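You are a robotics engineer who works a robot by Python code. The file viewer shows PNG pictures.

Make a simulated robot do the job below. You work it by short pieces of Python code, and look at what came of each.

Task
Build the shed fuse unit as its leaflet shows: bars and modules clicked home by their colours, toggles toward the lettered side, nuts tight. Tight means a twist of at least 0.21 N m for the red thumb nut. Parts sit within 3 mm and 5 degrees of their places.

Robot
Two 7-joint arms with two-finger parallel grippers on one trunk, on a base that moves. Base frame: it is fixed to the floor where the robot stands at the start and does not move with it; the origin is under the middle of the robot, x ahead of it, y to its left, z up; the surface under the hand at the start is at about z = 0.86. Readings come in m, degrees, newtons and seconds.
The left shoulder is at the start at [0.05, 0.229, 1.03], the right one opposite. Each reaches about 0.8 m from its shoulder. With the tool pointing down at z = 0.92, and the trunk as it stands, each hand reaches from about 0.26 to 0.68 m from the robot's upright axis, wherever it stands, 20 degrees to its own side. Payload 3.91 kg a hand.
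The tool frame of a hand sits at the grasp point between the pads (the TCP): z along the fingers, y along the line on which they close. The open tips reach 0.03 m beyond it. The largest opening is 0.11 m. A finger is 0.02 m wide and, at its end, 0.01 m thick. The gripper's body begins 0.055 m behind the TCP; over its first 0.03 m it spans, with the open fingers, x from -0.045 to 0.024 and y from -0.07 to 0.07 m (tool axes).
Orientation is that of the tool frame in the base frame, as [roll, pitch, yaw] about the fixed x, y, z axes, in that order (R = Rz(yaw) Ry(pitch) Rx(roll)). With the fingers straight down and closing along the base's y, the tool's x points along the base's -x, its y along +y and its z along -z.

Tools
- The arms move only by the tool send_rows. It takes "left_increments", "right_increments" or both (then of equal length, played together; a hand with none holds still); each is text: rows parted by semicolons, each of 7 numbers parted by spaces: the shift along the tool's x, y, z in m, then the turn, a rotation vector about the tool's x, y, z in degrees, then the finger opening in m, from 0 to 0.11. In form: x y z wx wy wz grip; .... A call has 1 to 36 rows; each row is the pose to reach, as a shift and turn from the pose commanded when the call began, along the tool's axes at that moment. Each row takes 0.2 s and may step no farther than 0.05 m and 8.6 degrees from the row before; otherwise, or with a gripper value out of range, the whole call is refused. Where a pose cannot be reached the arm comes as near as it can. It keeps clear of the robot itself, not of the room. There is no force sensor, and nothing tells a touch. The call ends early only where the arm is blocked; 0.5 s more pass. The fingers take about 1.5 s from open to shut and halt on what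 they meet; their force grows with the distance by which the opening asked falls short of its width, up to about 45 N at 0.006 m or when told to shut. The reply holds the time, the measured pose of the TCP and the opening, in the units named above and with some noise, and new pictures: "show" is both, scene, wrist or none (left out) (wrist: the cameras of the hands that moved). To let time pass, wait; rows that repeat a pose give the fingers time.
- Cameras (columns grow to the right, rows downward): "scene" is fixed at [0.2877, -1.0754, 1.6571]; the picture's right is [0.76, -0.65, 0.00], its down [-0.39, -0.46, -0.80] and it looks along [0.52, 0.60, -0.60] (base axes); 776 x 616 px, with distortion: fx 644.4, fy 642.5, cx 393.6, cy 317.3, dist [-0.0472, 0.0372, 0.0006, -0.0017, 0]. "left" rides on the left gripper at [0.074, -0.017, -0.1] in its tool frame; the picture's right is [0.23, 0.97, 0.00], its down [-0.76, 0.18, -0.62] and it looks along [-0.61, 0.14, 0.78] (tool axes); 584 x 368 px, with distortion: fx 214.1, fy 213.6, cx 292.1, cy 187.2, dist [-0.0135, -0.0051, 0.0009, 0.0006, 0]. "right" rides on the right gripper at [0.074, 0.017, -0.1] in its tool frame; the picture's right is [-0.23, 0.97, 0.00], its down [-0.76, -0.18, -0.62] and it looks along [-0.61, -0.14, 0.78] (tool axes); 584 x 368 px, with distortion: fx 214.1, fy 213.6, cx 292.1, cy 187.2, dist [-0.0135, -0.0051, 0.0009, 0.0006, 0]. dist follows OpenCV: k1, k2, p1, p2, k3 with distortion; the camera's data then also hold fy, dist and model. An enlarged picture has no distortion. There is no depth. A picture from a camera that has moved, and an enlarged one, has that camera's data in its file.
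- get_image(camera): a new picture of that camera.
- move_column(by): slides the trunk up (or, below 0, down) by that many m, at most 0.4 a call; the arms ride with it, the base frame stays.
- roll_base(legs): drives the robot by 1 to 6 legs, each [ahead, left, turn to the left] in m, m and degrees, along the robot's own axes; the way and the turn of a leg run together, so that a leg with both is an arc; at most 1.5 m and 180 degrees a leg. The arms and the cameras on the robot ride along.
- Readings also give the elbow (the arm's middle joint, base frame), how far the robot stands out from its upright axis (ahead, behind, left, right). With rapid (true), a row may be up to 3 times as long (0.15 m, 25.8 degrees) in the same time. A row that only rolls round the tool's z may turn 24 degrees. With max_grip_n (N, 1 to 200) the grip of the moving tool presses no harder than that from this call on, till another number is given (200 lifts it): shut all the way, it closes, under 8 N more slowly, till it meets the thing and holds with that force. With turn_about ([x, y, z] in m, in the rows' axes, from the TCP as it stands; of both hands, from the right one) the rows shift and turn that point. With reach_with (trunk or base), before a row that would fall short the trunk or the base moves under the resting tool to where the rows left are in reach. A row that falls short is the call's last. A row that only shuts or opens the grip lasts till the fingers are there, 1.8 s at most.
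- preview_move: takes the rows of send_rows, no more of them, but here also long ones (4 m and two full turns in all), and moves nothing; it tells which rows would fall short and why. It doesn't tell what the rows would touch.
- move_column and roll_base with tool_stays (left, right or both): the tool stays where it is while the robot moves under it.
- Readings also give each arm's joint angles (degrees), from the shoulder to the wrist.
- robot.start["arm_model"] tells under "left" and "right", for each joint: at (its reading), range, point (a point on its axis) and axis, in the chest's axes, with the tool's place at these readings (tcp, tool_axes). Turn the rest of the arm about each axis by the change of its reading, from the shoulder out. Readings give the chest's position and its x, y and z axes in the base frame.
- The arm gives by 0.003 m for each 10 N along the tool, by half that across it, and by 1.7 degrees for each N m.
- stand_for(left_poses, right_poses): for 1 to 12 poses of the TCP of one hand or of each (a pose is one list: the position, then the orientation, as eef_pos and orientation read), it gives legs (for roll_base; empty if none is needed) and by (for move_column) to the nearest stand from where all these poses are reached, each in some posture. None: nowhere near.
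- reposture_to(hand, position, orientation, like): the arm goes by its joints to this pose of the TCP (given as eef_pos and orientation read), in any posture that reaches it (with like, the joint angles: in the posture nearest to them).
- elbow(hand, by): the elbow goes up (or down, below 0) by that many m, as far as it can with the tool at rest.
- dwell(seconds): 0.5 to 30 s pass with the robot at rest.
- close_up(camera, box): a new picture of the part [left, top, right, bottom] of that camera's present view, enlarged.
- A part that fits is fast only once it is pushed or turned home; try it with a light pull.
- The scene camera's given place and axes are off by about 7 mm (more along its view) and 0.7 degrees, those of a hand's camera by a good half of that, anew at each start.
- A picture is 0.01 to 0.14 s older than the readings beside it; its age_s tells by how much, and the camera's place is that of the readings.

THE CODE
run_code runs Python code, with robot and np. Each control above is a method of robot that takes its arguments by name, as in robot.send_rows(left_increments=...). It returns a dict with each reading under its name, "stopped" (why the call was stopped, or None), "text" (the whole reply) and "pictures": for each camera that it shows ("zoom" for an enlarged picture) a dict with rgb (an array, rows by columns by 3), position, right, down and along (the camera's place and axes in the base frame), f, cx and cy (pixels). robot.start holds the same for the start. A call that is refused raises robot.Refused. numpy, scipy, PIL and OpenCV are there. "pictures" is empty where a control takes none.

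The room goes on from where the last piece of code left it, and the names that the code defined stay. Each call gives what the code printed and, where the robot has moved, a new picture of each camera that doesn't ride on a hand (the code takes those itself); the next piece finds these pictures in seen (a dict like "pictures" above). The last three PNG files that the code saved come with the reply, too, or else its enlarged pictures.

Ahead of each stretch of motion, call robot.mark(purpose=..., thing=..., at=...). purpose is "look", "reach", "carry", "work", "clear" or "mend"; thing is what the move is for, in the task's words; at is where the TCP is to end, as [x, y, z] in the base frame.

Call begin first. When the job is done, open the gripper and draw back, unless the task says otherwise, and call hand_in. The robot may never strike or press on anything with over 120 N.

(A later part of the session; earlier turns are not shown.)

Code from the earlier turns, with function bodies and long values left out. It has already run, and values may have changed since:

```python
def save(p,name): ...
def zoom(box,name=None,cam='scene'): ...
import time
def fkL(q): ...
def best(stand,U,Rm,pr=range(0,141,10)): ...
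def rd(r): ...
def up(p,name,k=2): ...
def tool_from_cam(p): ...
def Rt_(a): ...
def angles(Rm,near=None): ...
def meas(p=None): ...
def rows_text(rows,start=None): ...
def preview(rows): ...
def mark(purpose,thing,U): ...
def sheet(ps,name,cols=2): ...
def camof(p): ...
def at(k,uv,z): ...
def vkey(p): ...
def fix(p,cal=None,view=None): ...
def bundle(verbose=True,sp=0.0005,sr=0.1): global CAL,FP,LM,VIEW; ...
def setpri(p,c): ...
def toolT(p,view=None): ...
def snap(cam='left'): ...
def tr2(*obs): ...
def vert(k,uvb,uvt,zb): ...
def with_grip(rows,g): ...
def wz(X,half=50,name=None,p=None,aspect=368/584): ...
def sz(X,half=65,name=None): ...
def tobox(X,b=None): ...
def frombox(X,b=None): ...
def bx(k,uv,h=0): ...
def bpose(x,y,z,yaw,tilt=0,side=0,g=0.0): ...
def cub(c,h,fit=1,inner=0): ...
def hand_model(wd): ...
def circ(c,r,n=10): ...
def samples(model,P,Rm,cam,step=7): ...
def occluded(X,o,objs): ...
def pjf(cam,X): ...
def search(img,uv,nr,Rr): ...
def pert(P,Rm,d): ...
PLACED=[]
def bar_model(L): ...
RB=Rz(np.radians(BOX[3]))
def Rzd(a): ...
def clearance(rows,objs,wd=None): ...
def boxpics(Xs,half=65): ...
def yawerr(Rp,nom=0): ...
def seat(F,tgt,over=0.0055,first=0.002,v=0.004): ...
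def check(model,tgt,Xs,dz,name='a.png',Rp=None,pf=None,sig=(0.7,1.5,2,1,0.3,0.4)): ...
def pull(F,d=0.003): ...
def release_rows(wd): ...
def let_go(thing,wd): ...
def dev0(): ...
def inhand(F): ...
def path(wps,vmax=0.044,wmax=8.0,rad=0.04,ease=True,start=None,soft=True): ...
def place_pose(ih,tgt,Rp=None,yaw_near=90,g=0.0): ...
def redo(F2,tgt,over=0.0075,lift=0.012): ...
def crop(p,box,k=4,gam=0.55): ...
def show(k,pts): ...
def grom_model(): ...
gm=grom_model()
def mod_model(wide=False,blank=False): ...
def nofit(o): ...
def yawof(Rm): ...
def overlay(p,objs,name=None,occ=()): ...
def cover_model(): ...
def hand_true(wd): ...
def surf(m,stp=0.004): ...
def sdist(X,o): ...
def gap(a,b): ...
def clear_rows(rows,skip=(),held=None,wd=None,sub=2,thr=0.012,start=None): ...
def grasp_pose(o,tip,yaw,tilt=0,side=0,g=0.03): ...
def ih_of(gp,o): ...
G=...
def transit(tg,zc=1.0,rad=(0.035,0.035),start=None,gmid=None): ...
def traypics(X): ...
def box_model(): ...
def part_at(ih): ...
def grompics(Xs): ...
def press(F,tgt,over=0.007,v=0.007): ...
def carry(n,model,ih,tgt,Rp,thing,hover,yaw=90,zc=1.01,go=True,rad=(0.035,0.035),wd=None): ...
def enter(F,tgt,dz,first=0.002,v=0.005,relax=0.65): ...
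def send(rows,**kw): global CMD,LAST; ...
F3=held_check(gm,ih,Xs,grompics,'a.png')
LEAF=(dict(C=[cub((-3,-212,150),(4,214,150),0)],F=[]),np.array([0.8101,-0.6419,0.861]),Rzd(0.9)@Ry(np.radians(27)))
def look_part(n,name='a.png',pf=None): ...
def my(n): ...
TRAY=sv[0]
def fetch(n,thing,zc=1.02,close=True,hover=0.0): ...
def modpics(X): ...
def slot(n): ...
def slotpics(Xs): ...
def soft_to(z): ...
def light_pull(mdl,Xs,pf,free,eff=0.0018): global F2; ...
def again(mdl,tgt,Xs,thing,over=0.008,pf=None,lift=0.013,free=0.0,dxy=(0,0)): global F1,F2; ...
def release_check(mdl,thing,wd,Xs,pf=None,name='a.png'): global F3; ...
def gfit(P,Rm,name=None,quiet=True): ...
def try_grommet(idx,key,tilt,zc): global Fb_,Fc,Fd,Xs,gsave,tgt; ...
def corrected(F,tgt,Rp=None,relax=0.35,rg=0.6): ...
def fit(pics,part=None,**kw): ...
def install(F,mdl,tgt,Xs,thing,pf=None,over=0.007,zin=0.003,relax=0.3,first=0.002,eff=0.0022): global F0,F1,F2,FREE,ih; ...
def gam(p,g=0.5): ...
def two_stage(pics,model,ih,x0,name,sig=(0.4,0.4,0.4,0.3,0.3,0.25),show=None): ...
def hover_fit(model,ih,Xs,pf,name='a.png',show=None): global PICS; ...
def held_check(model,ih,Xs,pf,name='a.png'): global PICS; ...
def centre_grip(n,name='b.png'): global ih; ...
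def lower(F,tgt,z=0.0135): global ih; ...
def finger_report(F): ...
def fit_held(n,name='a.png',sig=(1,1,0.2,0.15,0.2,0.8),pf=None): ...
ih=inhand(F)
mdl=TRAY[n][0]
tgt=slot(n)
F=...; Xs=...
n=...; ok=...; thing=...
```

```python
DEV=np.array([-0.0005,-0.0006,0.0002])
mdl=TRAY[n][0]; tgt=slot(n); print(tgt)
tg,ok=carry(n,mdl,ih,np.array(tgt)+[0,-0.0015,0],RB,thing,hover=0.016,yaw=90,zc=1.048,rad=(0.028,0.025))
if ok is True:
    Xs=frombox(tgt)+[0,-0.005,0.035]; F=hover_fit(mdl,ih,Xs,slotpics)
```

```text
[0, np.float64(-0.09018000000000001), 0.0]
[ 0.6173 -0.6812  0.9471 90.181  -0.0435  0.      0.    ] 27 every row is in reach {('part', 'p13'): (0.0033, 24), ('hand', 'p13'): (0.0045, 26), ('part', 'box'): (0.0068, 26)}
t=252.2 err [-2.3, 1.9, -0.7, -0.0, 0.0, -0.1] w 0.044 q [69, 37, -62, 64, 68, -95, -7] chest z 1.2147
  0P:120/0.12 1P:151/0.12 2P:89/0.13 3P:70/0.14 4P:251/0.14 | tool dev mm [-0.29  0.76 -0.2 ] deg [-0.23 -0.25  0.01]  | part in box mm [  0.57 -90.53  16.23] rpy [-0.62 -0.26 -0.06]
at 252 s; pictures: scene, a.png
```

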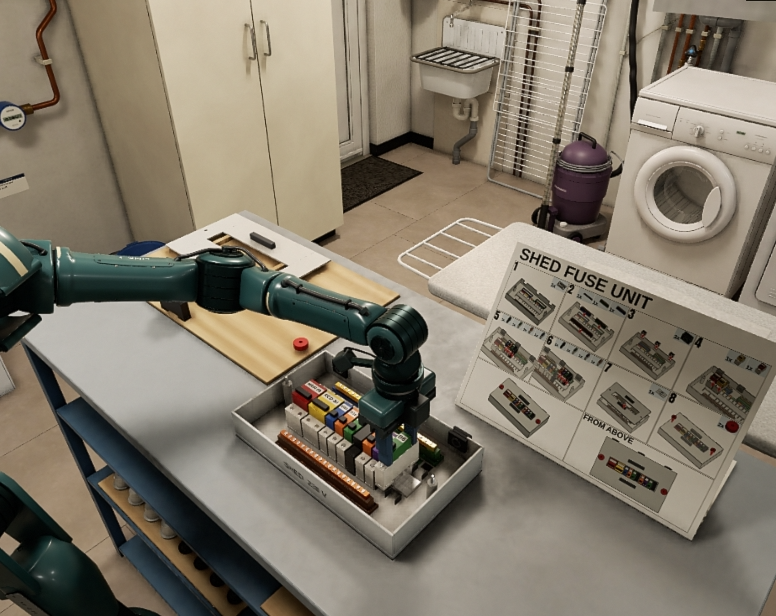

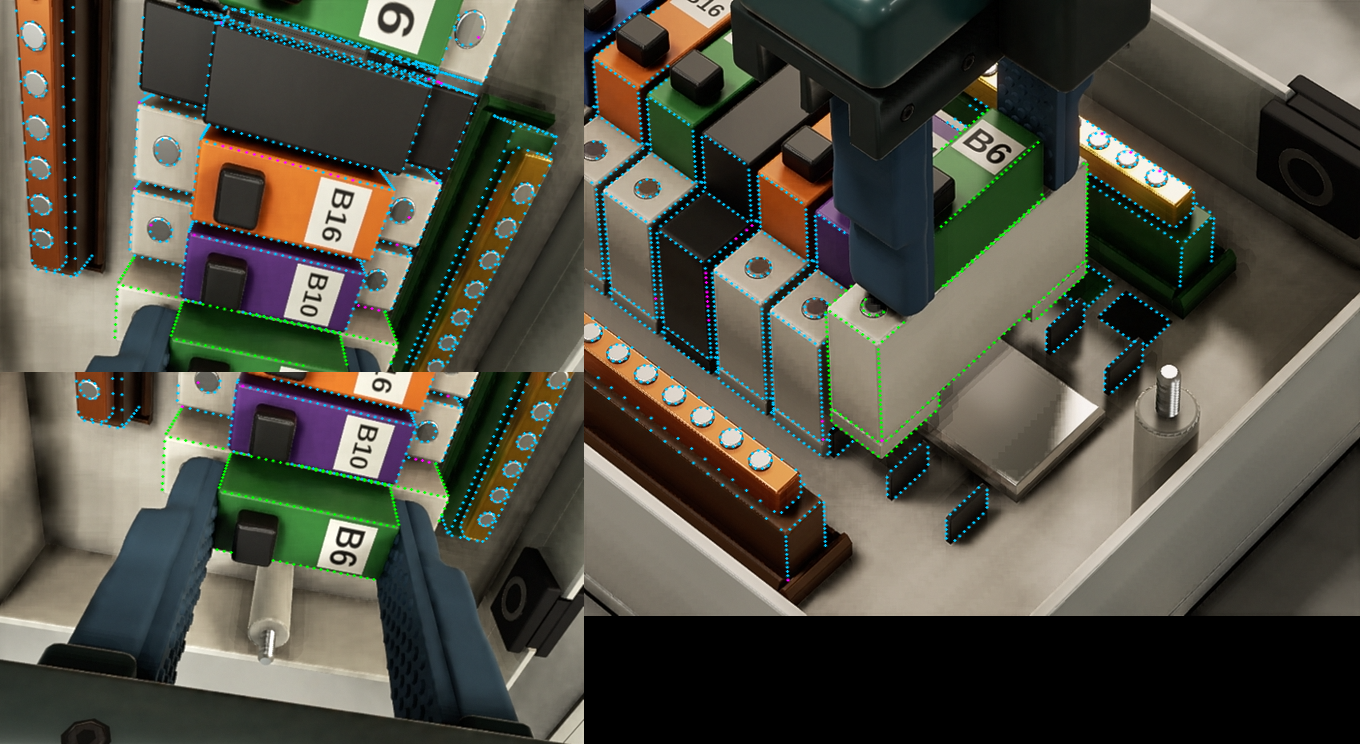

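```python
ok=install(F,mdl,tgt,Xs,thing,eff=0.0023,relax=0.3,first=0.003); print(ok)
```

```text
corr [-0.51  0.66] [0.31 0.15 0.04]
t=253.6 err [-0.8, 1.2, -0.1, 0.0, 0.2, 0.2] w 0.044 q [68, 36, -62, 62, 68, -94, -8] chest z 1.2147
  0P:60/0.09 1P:89/0.09 2P:52/0.08 3P:38/0.11 4P:215/0.15 | tool dev mm [ 0.22 -0.4  -0.74] deg [ 0.08 -0.04  0.08]  | part in box mm [  0.32 -90.53   2.5 ] rpy [-0.03  0.07  0.1 ]
t=254.6 err [-1.7, 1.6, 5.7, 0.0, -0.1, -0.1] w 0.044 q [68, 36, -62, 62, 68, -94, -8] chest z 1.2148
  0P:51/0.07 1P:80/0.08 2P:48/0.09 3P:34/0.13 4P:210/0.15 | tool dev mm [-0.27  0.3   6.26] deg [-0.1  -0.25  0.08]  | part in box mm [  0.12 -90.14  -0.  ] rpy [-0.28 -0.15  0.08]
t=255.6 err [-1.8, 1.5, -3.7, 0.0, -0.1, -0.1] w 0.044 q [68, 36, -62, 63, 68, -94, -7] chest z 1.2155
  0P:51/0.08 1P:80/0.09 2P:48/0.08 3P:34/0.13 4P:210/0.15 | tool dev mm [-0.26  0.3  -3.01] deg [-0.11 -0.24  0.06]  | part in box mm [  0.12 -90.15   0.01] rpy [-0.28 -0.14  0.06]
RISE mm 0.01 hand rise 0.03
True
at 256 s; pictures: scene, a.png
```

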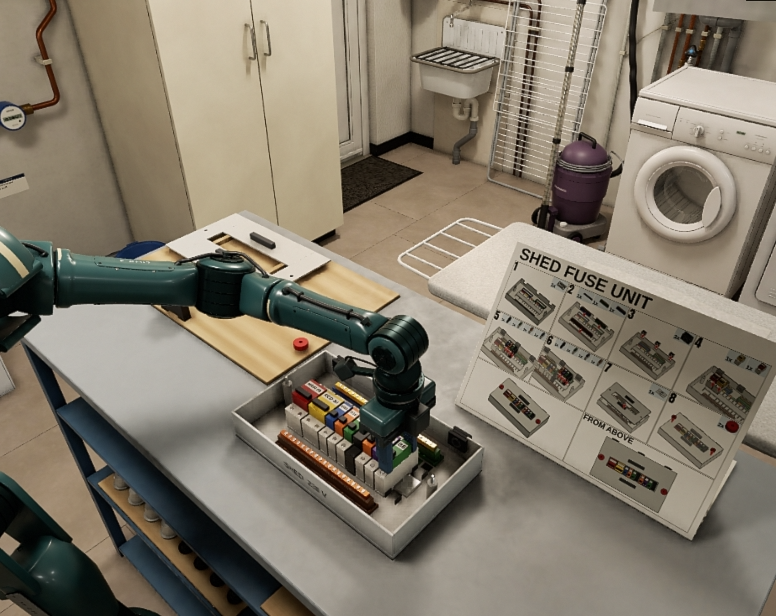

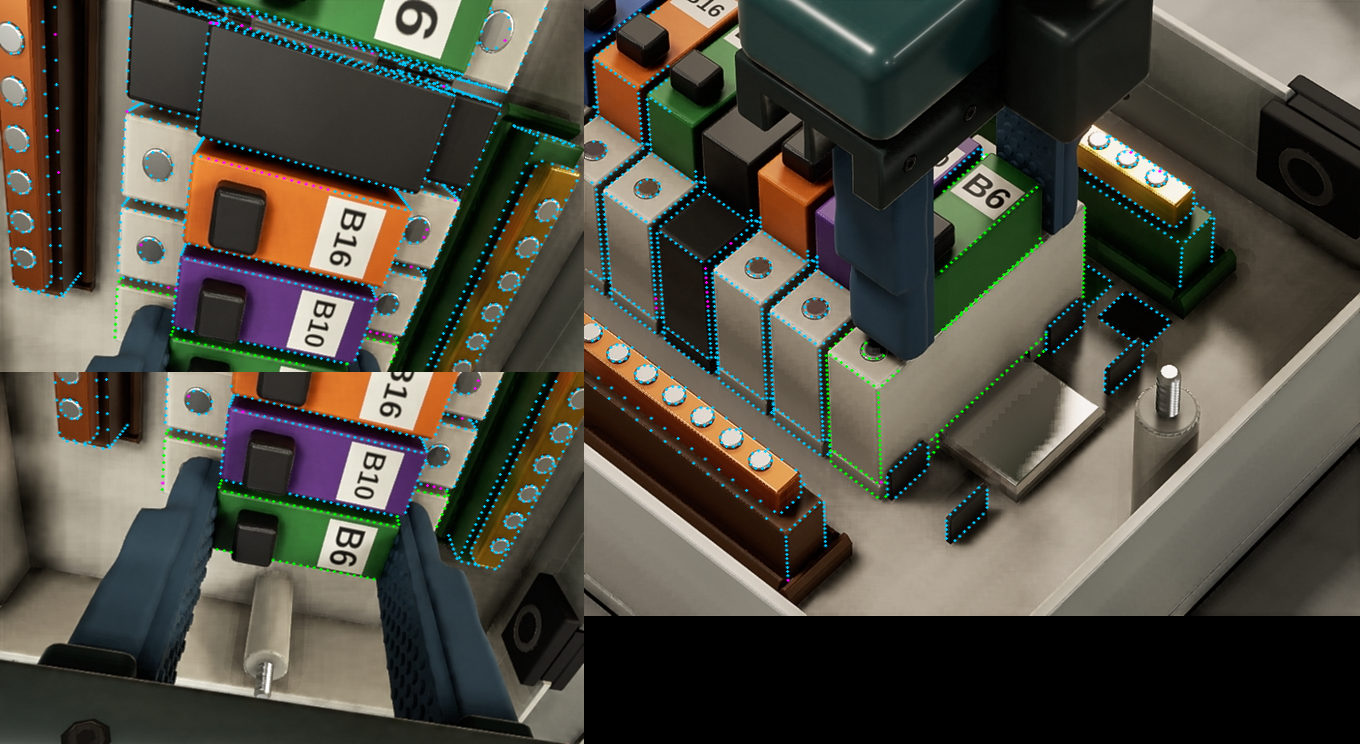

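```python
release_check(mdl,thing,0.056,Xs,name=None)
PLACED.append((mdl,frombox(slot(n)),RB))
print(tobox(F3[0])*1000)
if abs(tobox(F3[0])[2])<0.0006:
    n='black1'; thing='black blank module'
    ok=fetch(n,thing,zc=1.02,close=False,hover=0.026)
    time.sleep(0.3); save(snap(),'a.png')
```

```text
t=256.4 err [-1.1, 0.3, -0.7, -0.2, -0.1, 0.2] w 0.0562 q [68, 36, -62, 62, 68, -94, -8] chest z 1.2157
  0P:62/0.12 1P:94/0.12 2P:60/0.13 3P:40/0.17 4P:232/0.15 | tool dev mm [-0.25 -1.5  -0.64] deg [-0.1  -0.01  0.02]  | part in box mm [  0.07 -90.18  -0.05] rpy [-0.43 -0.03  0.09]
SPRING mm [ 0.01 -1.81  2.37]
[  0.0724 -90.1837  -0.0474]
20 every row is in reach {('hand', 'p13'): (0.0067, 0), ('hand', 'p14'): (0.0053, 0), ('hand', 'black1'): (0.0096, 19)}
t=260.6 err [-1.4, 2.0, 1.4, -0.2, -0.2, -0.0] w 0.0562 q [62, 139, -100, 106, 105, -58, 24] chest z 1.2165
at 261 s; pictures: scene, a.png
```

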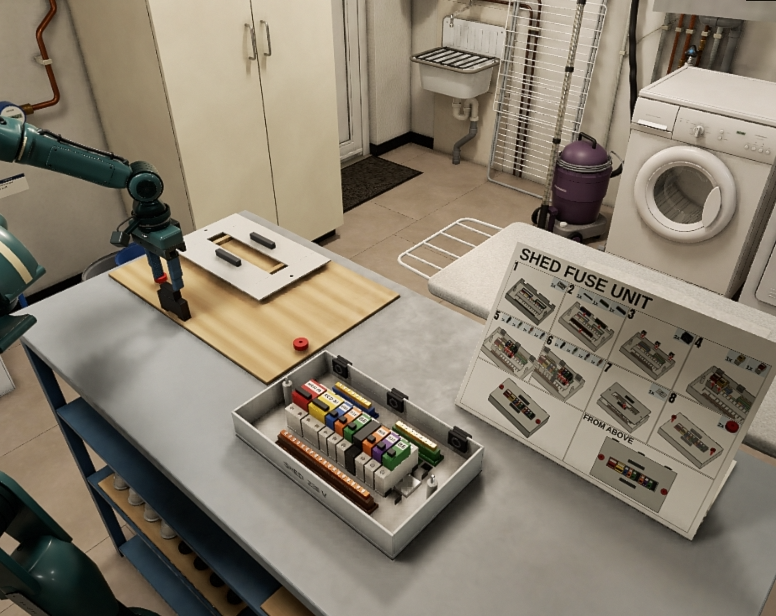

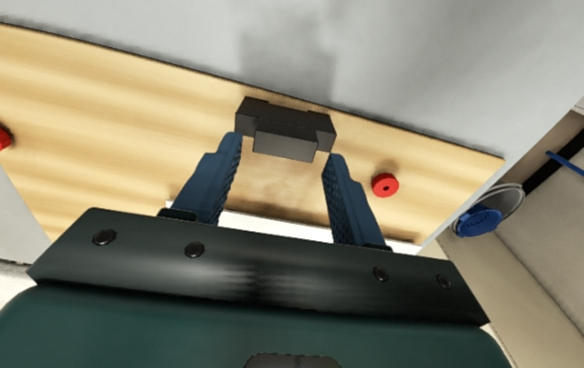

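```python
snap(); NUTPIC1=zoom([335,153,435,216],'c.png','left')
centre_grip(n)
```

```text
0P:221/0.14 1P:204/0.14 2P:232/0.15 | tool dev mm [-0.53  0.57  1.79] deg [ 0.06  0.06 -0.08]  | part [ 0.6329 -0.049   0.8683] rpy [-0.    0.   93.13]
shift [  0.85   0.09 -27.39]
t=263.0 err [-0.4, 0.2, 2.0, 0.1, -0.2, -0.1] w 0.0439 q [64, 137, -104, 104, 103, -55, 25] chest z 1.2156
  0P:186/0.12 1P:212/0.11 2P:191/0.11 | tool dev mm [-1.04  0.27  2.12] deg [ 0.04 -0.05 -0.04]  | part [ 0.6329 -0.0491  0.8682] rpy [ 0.1   0.15 92.95]
in hand [ 1.65 -0.44 78.4 ] rot [0.19 0.16 0.15]
at 263 s; pictures: scene, c.png, b.png, a.png
```

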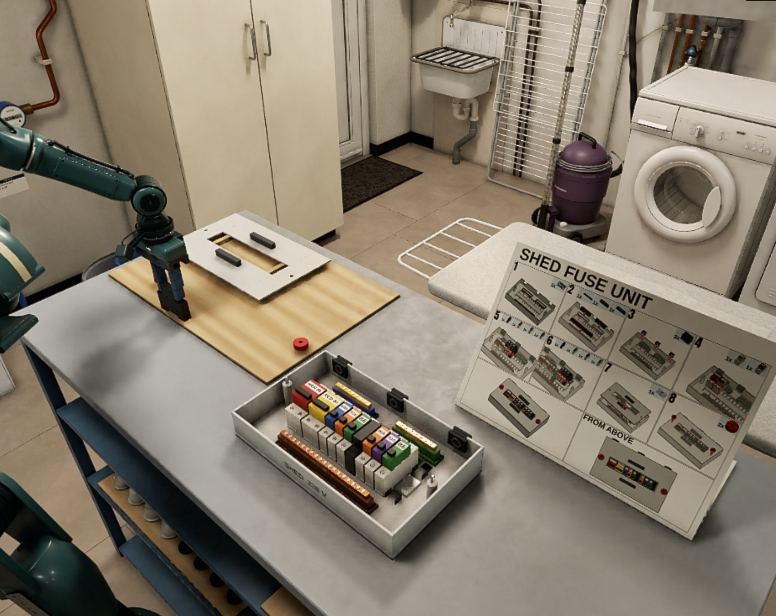

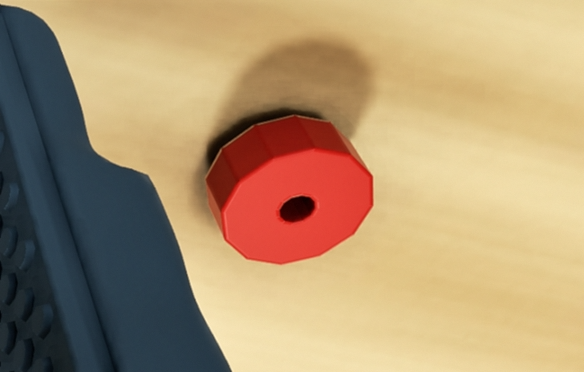

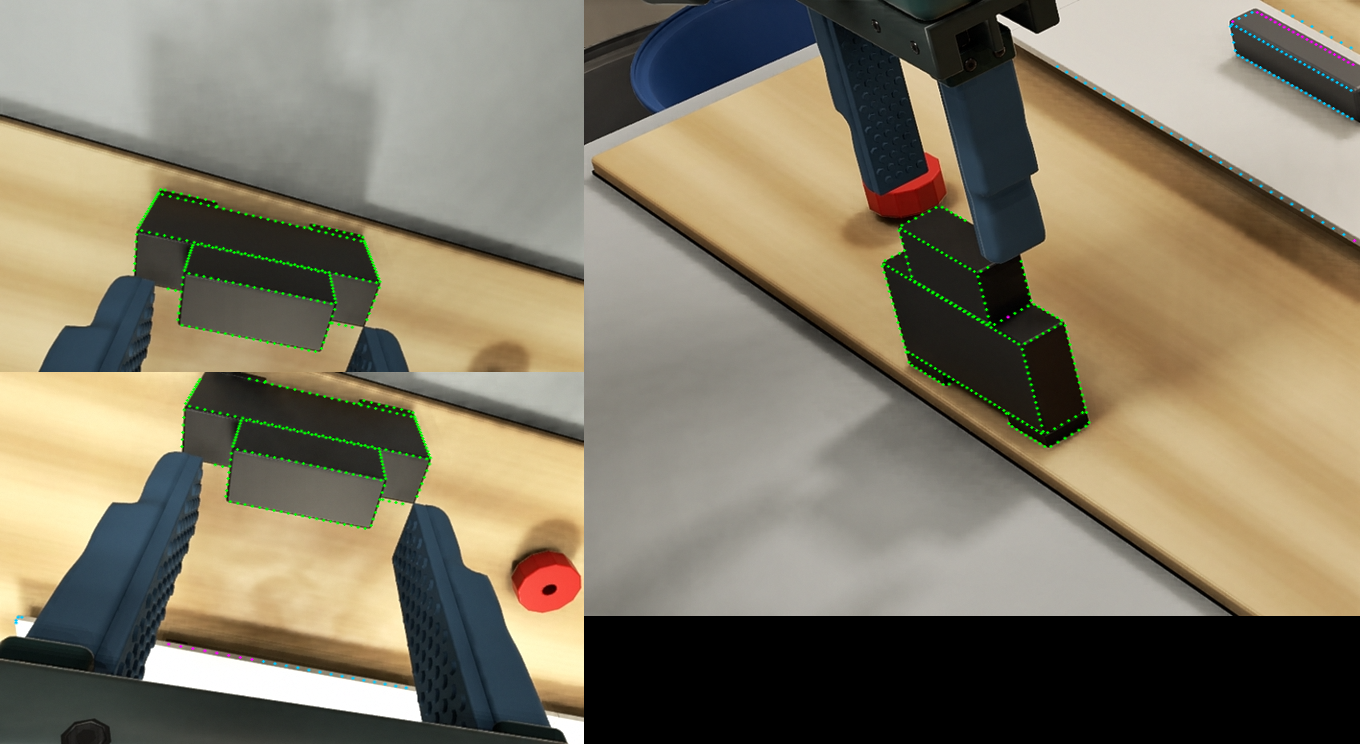

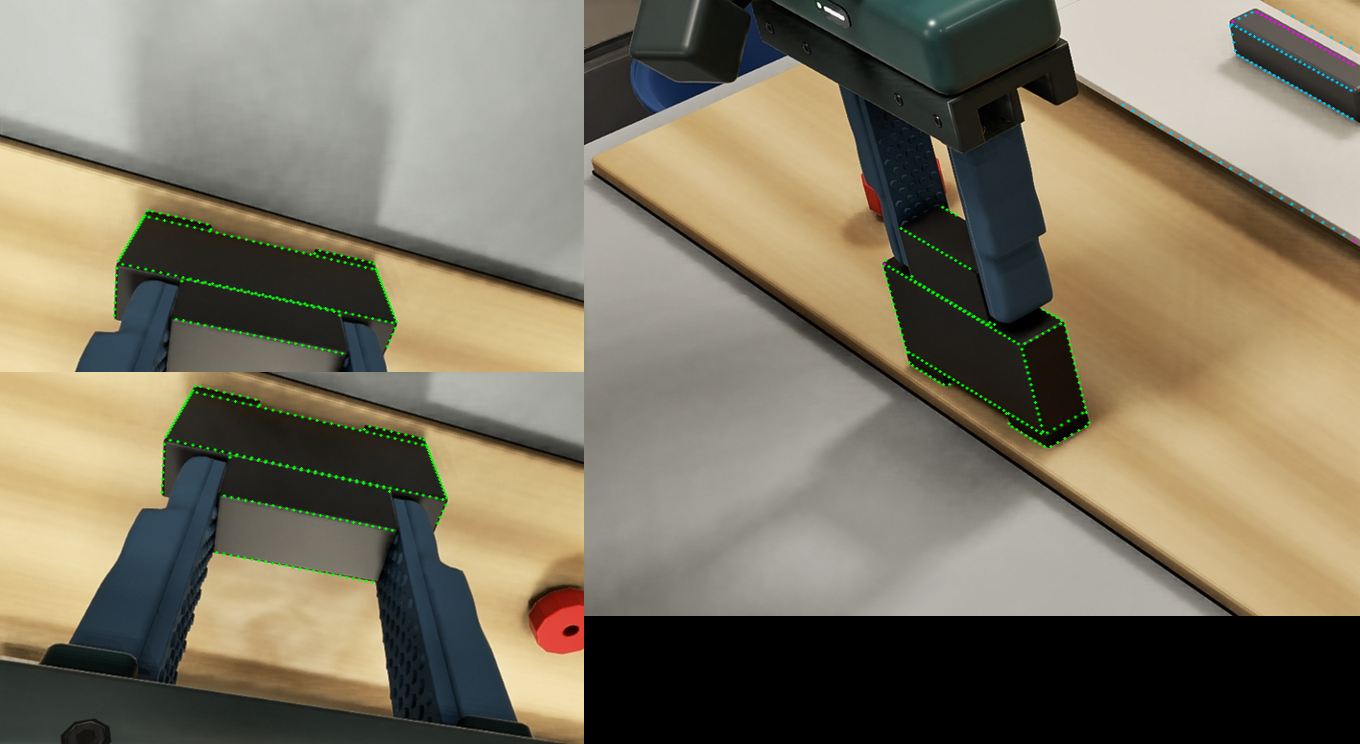

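```python
DEV=np.array([-0.0003,-0.0004,0.0])
mdl=TRAY[n][0]; tgt=slot(n); print(tgt)
tg,ok=carry(n,mdl,ih,np.array(tgt)+[0,-0.0017,0],RB,thing,hover=0.016,yaw=90,zc=1.048,rad=(0.028,0.025))
if ok is True:
    Xs=frombox(tgt)+[0,-0.005,0.035]; F=hover_fit(mdl,ih,Xs,slotpics)
```

```text
[0, np.float64(-0.11022), 0.0]
[ 0.6173 -0.7012  0.9468 90.2937 -0.0789  0.      0.    ] 22 every row is in reach {('part', 'p14'): (0.0037, 21), ('hand', 'p14'): (0.0045, 21), ('part', 'box'): (0.0069, 21)}
t=267.9 err [-1.7, -0.1, 0.8, 0.1, -0.1, 0.2] w 0.0439 q [71, 32, -61, 57, 66, -95, -9] chest z 1.215
  0P:119/0.15 1P:155/0.14 2P:98/0.15 3P:64/0.16 4P:248/0.13 | tool dev mm [-1.32 -2.01  1.4 ] deg [-0.21  0.12  0.15]  | part in box mm [  -1.2  -113.88   17.72] rpy [-0.27  0.39  0.42]
at 268 s; pictures: scene, a.png
```

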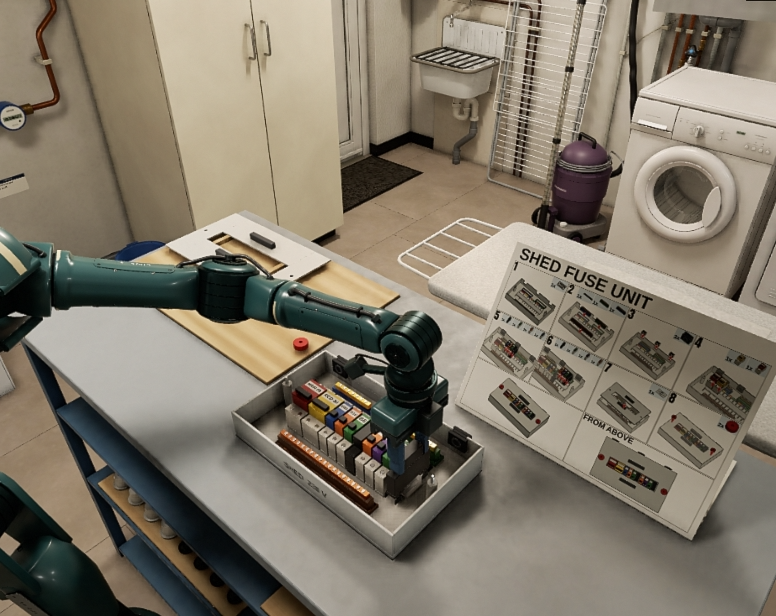

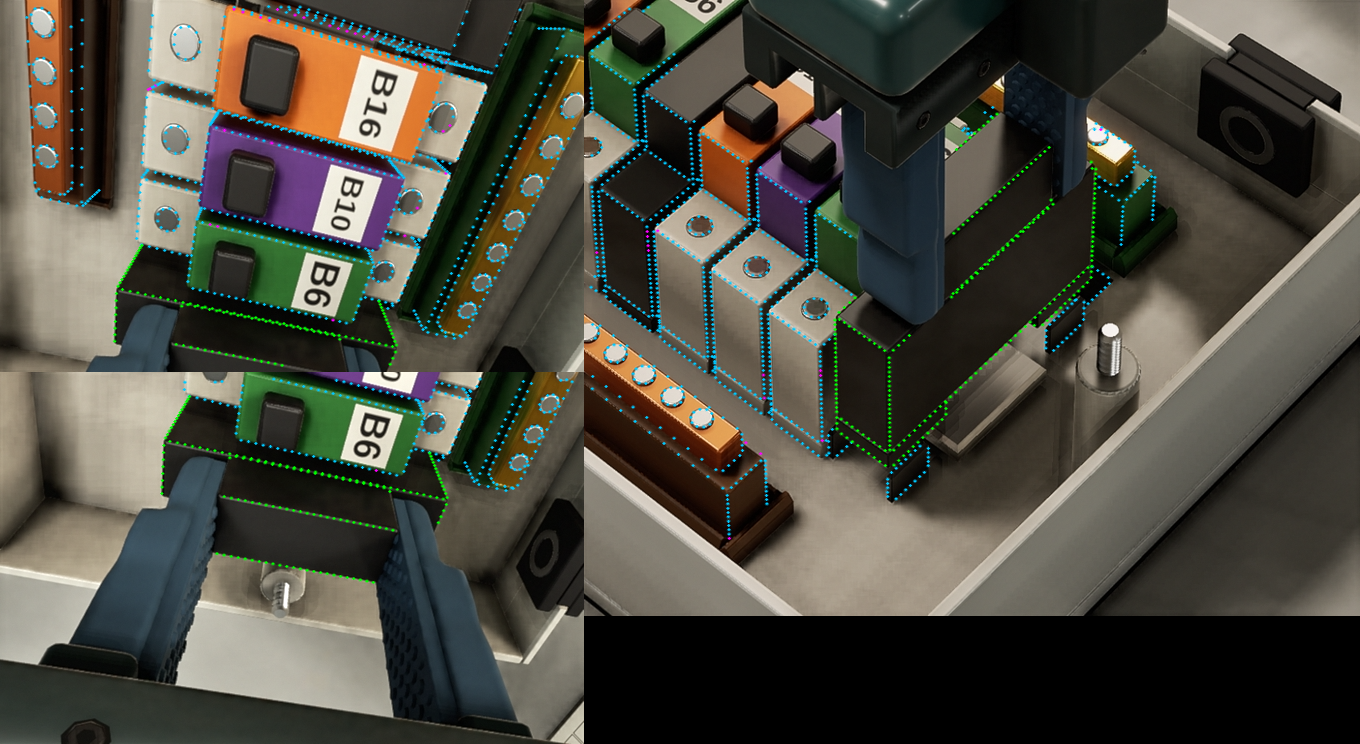

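```python
snap(); STUDPIC_R=zoom([235,165,315,215],'c.png','left')
ok=install(F,mdl,tgt,Xs,thing,eff=0.0023,relax=0.3,first=0.003); print(ok)
```

```text
corr [0.88 3.08] [ 0.1  -0.23 -0.25]
t=269.3 err [-0.9, -1.5, -0.9, -0.2, 0.2, 0.1] w 0.0439 q [69, 32, -62, 56, 66, -94, -10] chest z 1.215
  0P:47/0.18 1P:87/0.15 2P:48/0.11 3P:36/0.20 4P:213/0.15 | tool dev mm [-0.7  -2.09  0.18] deg [-0.07  0.03 -0.1 ]  | part in box mm [   0.49 -110.38    2.12] rpy [-0.1   0.17  0.05]
t=270.2 err [-1.7, -0.3, 6.8, -0.1, -0.0, 0.1] w 0.0439 q [69, 32, -62, 56, 66, -94, -10] chest z 1.2141
  0P:45/0.17 1P:81/0.12 2P:48/0.11 3P:32/0.22 4P:207/0.13 | tool dev mm [-1.11 -1.72  7.22] deg [-0.24  0.07 -0.09]  | part in box mm [  -0.01 -110.32   -0.07] rpy [-0.29  0.17  0.03]
t=271.0 err [-1.7, -0.2, -2.5, -0.1, -0.1, 0.1] w 0.0439 q [69, 32, -61, 57, 66, -94, -9] chest z 1.2136
  0P:45/0.17 1P:79/0.12 2P:48/0.10 3P:30/0.18 4P:208/0.13 | tool dev mm [-1.14 -1.56 -2.03] deg [-0.35  0.07 -0.1 ]  | part in box mm [  -0.05 -110.32   -0.05] rpy [-0.37  0.16  0.01]
RISE mm 0.02 hand rise 0.08
True
at 271 s; pictures: scene, c.png, a.png
```

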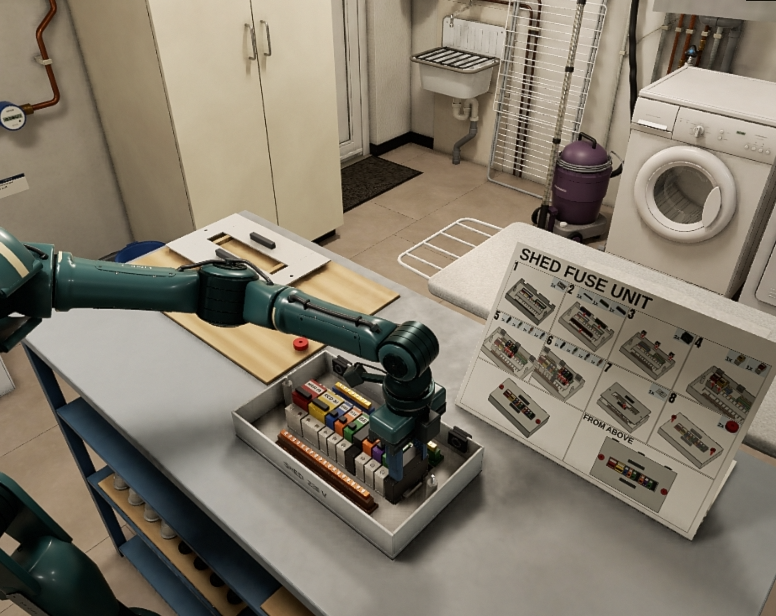

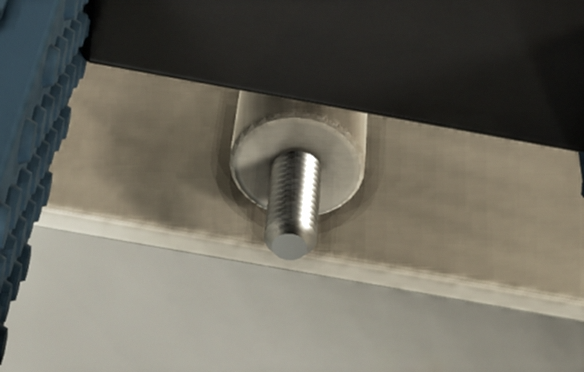

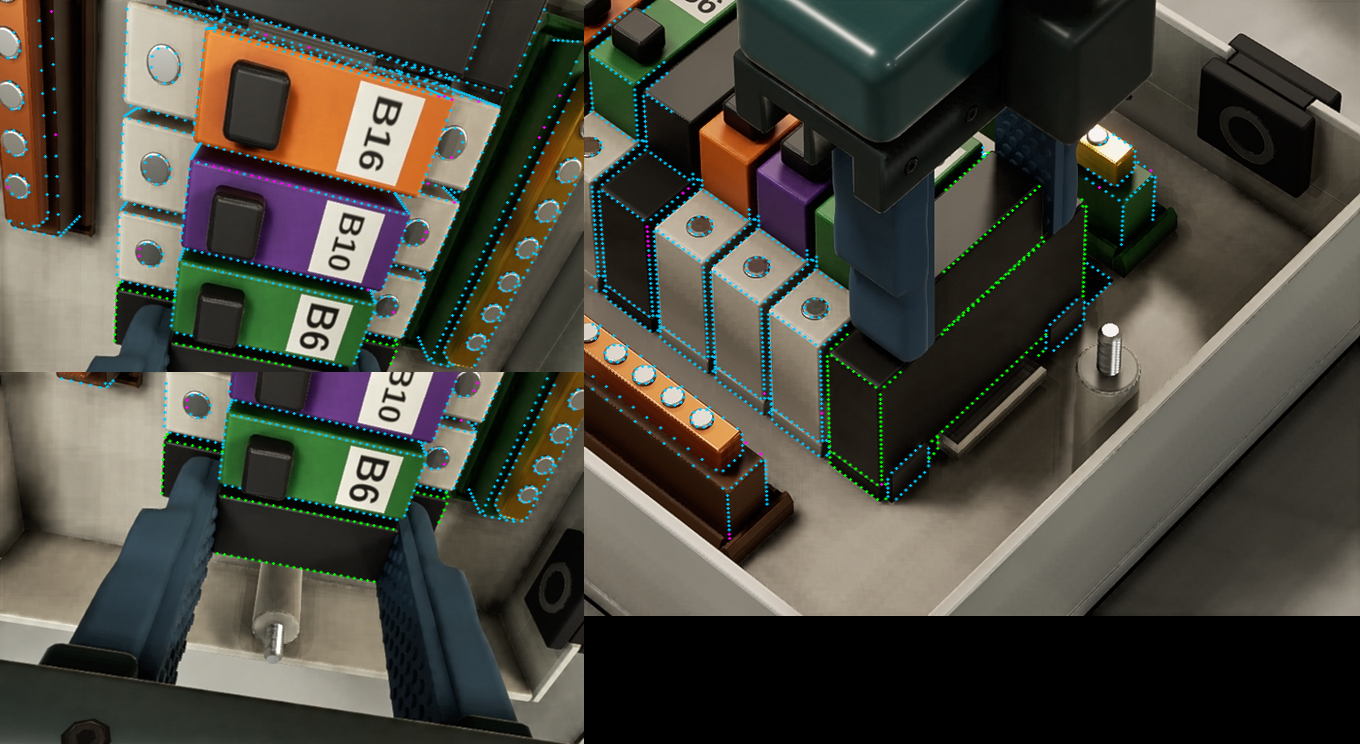

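```python
release_check(mdl,thing,0.056,Xs,name=None)
PLACED.append((mdl,frombox(slot(n)),RB))
print(tobox(F3[0])*1000)
sz(TRAY['cover'][1],100,'a.png')
```

```text
t=271.7 err [-0.9, -0.1, -0.4, -0.1, -0.2, 0.1] w 0.0557 q [69, 32, -61, 57, 66, -94, -10] chest z 1.2141
  0P:46/0.19 1P:92/0.13 2P:56/0.12 3P:38/0.16 4P:246/0.15 | tool dev mm [-0.78 -1.14  0.03] deg [-0.45  0.05 -0.07]  | part in box mm [  -0.01 -110.3    -0.01] rpy [-0.34  0.04  0.05]
SPRING mm [0.36 0.42 2.07]
[  -0.0123 -110.2956   -0.0069]
at 272 s; pictures: scene, a.png
```

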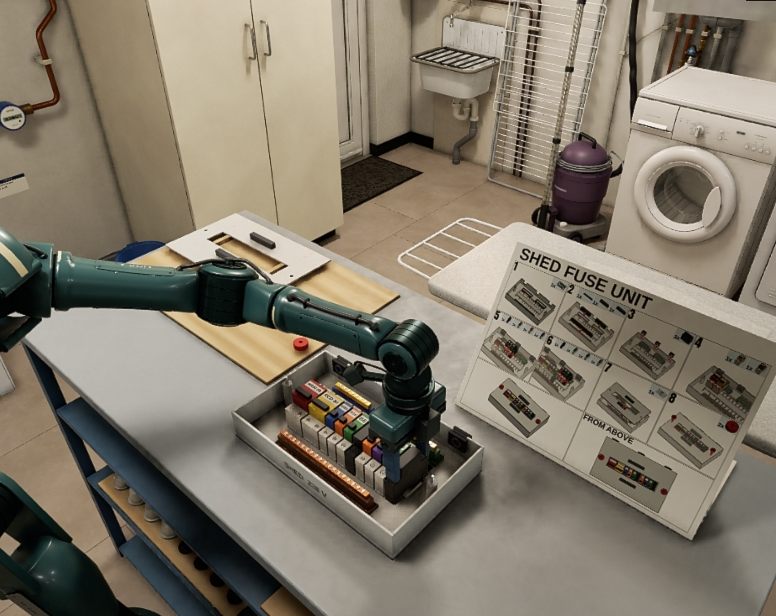

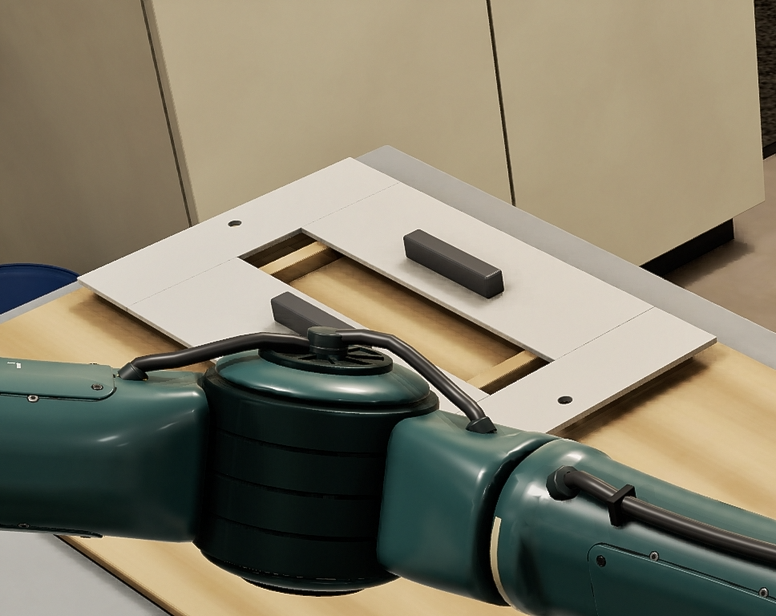

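```python
print(LEAF); print(gm); print([ (tobox(o[1])*1000).round(1) for o in PLACED if o[0] is gm])
cov=TRAY['cover']
for tl in (0,8,14):
    tipz=3+1.2+10*np.sin(np.radians(tl))
    gp=grasp_pose(cov,(-50,0,tipz),yawof(cov[2])+90,tl,0,0.03)
    rows=transit(gp,1.02); print(tl,gp,len(rows),preview(rows),clear_rows(rows))
```

```text
({'C': [{'c': array([-0.003, -0.212,  0.15 ]), 'h': array([0.004, 0.214, 0.15 ]), 'fit': 0, 'inner': 0}], 'F': []}, array([ 0.8101, -0.6419,  0.861 ]), array([[ 0.8909, -0.0157,  0.4539],
       [ 0.014 ,  0.9999,  0.0071],
       [-0.454 ,  0.    ,  0.891 ]]))
{'C': [{'c': array([-0.0056,  0.    ,  0.013 ]), 'h': array([0.0028, 0.0168, 0.0128]), 'fit': 1, 'inner': 0.3}, {'c': array([0.0056, 0.    , 0.013 ]), 'h': array([0.0028, 0.0168, 0.0128]), 'fit': 1, 'inner': 0.3}, {'c': array([0.   , 0.   , 0.013]), 'h': array([0.0023, 0.0123, 0.013 ]), 'fit': 0.6, 'inner': 0.3}], 'F': []}
[array([102.6,   0.3,  20. ]), array([ 102.6, -130. ,   20. ]), array([102.6, 130.3,  20. ])]
0 [ 0.8177  0.0154  0.915  90.89    0.      0.      0.03  ] 24 every row is in reach {('hand', 'p14'): (0.0045, 0), ('hand', 'p15'): (0.0042, 0), ('hand', 'cover'): (0.0012, 23)}
8 [ 0.8177  0.0113  0.9161 90.89    8.      0.      0.03  ] 24 every row is in reach {('hand', 'p14'): (0.0045, 0), ('hand', 'p15'): (0.0042, 0), ('hand', 'cover'): (0.0012, 23)}
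14 [ 0.8178  0.0082  0.9165 90.89   14.      0.      0.03  ] 24 every row is in reach {('hand', 'p14'): (0.0045, 0), ('hand', 'p15'): (0.0042, 0), ('hand', 'cover'): (0.0012, 23)}
at 272 s; pictures: scene
```

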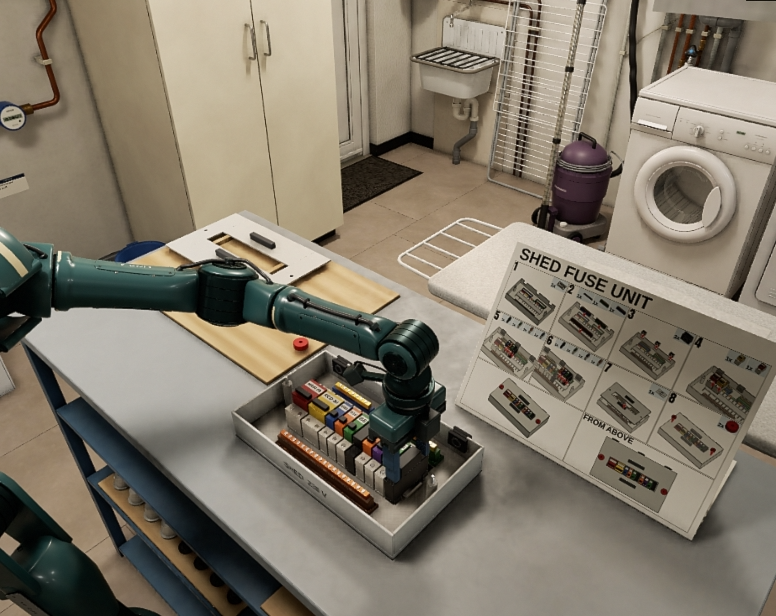

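```python
n='cover'; thing='cover'; TL=6
G[n]=grasp_pose(cov,(-50,0,3+1.0+10*np.sin(np.radians(TL))),yawof(cov[2])+90,TL,0,0.03)
ok=fetch(n,thing,zc=1.01,close=False,hover=0.018)
def covpics(o):
    w=snap(); P,Rm=o[1],o[2]
    return [zoom([100,0,390,183],None,'left'),zoom([290,0,580,183],None,'left'),zoom([170,90,410,241],None,'left'),sz(P+Rm@np.array([0,0.12,0]),65),sz(P+Rm@np.array([0,-0.12,0]),65)]
time.sleep(0.5); pics=covpics(cov); save(snap(),'b.png')
Fp=fit(pics,cov,held=False,sig=(0.7,0.7,0.3,0.05,0.05,0.3),vsig=(1.5,0.15),usebox=False,rads=(2.5,1.5,1,0.6,0.45),x0=dev0()*0.8,static=[],name='a.png',show=[1,2,4])
```

```text
23 every row is in reach {('hand', 'p14'): (0.0045, 0), ('hand', 'p15'): (0.0042, 0), ('hand', 'cover'): (0.0103, 22)}
t=276.5 err [-0.4, 2.1, -0.5, -0.2, -0.1, 0.2] w 0.0296 q [64, 101, -110, 39, 125, -67, -97] chest z 1.2155
  0P:126/0.16 1P:137/0.16 2P:207/0.19 3P:331/0.37 4P:365/0.31 | tool dev mm [0.28 0.06 0.07] deg [ 0.14 -0.02 -0.06]  | part [0.867  0.0161 0.8811] rpy [ 0.01 -0.12  0.78]
at 277 s; pictures: scene, b.png, a.png
```

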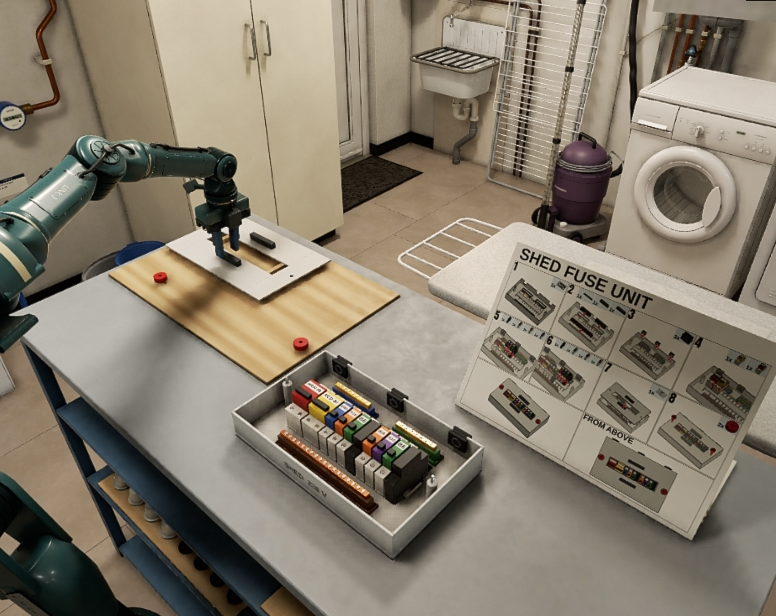

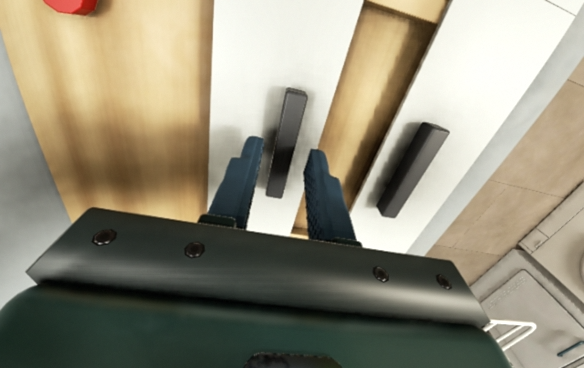

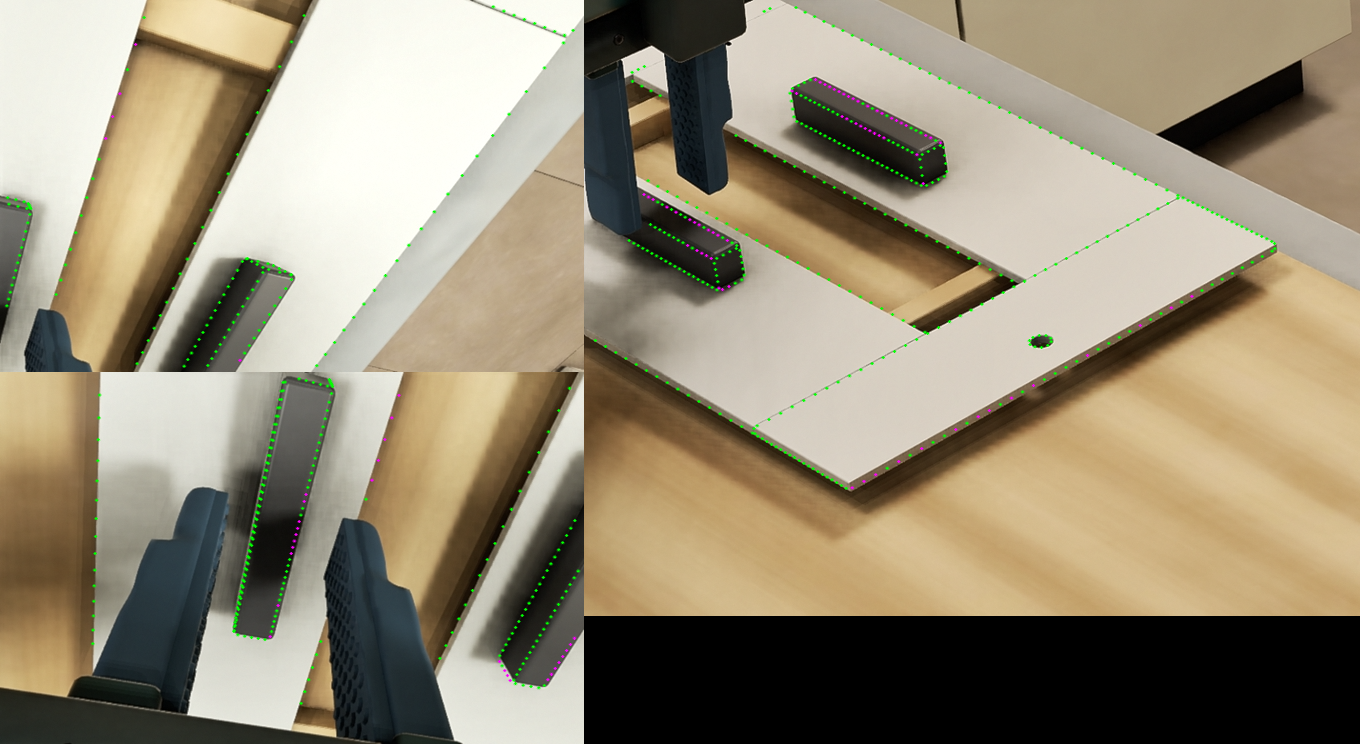

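```python
COVP=pics; COVF=Fp
a=zoom([225,340,495,554],'a.png'); b=zoom([475,300,625,419],'b.png'); c=zoom([500,245,760,451],'c.png')
```

```text
at 277 s; pictures: a.png, b.png, c.png
```

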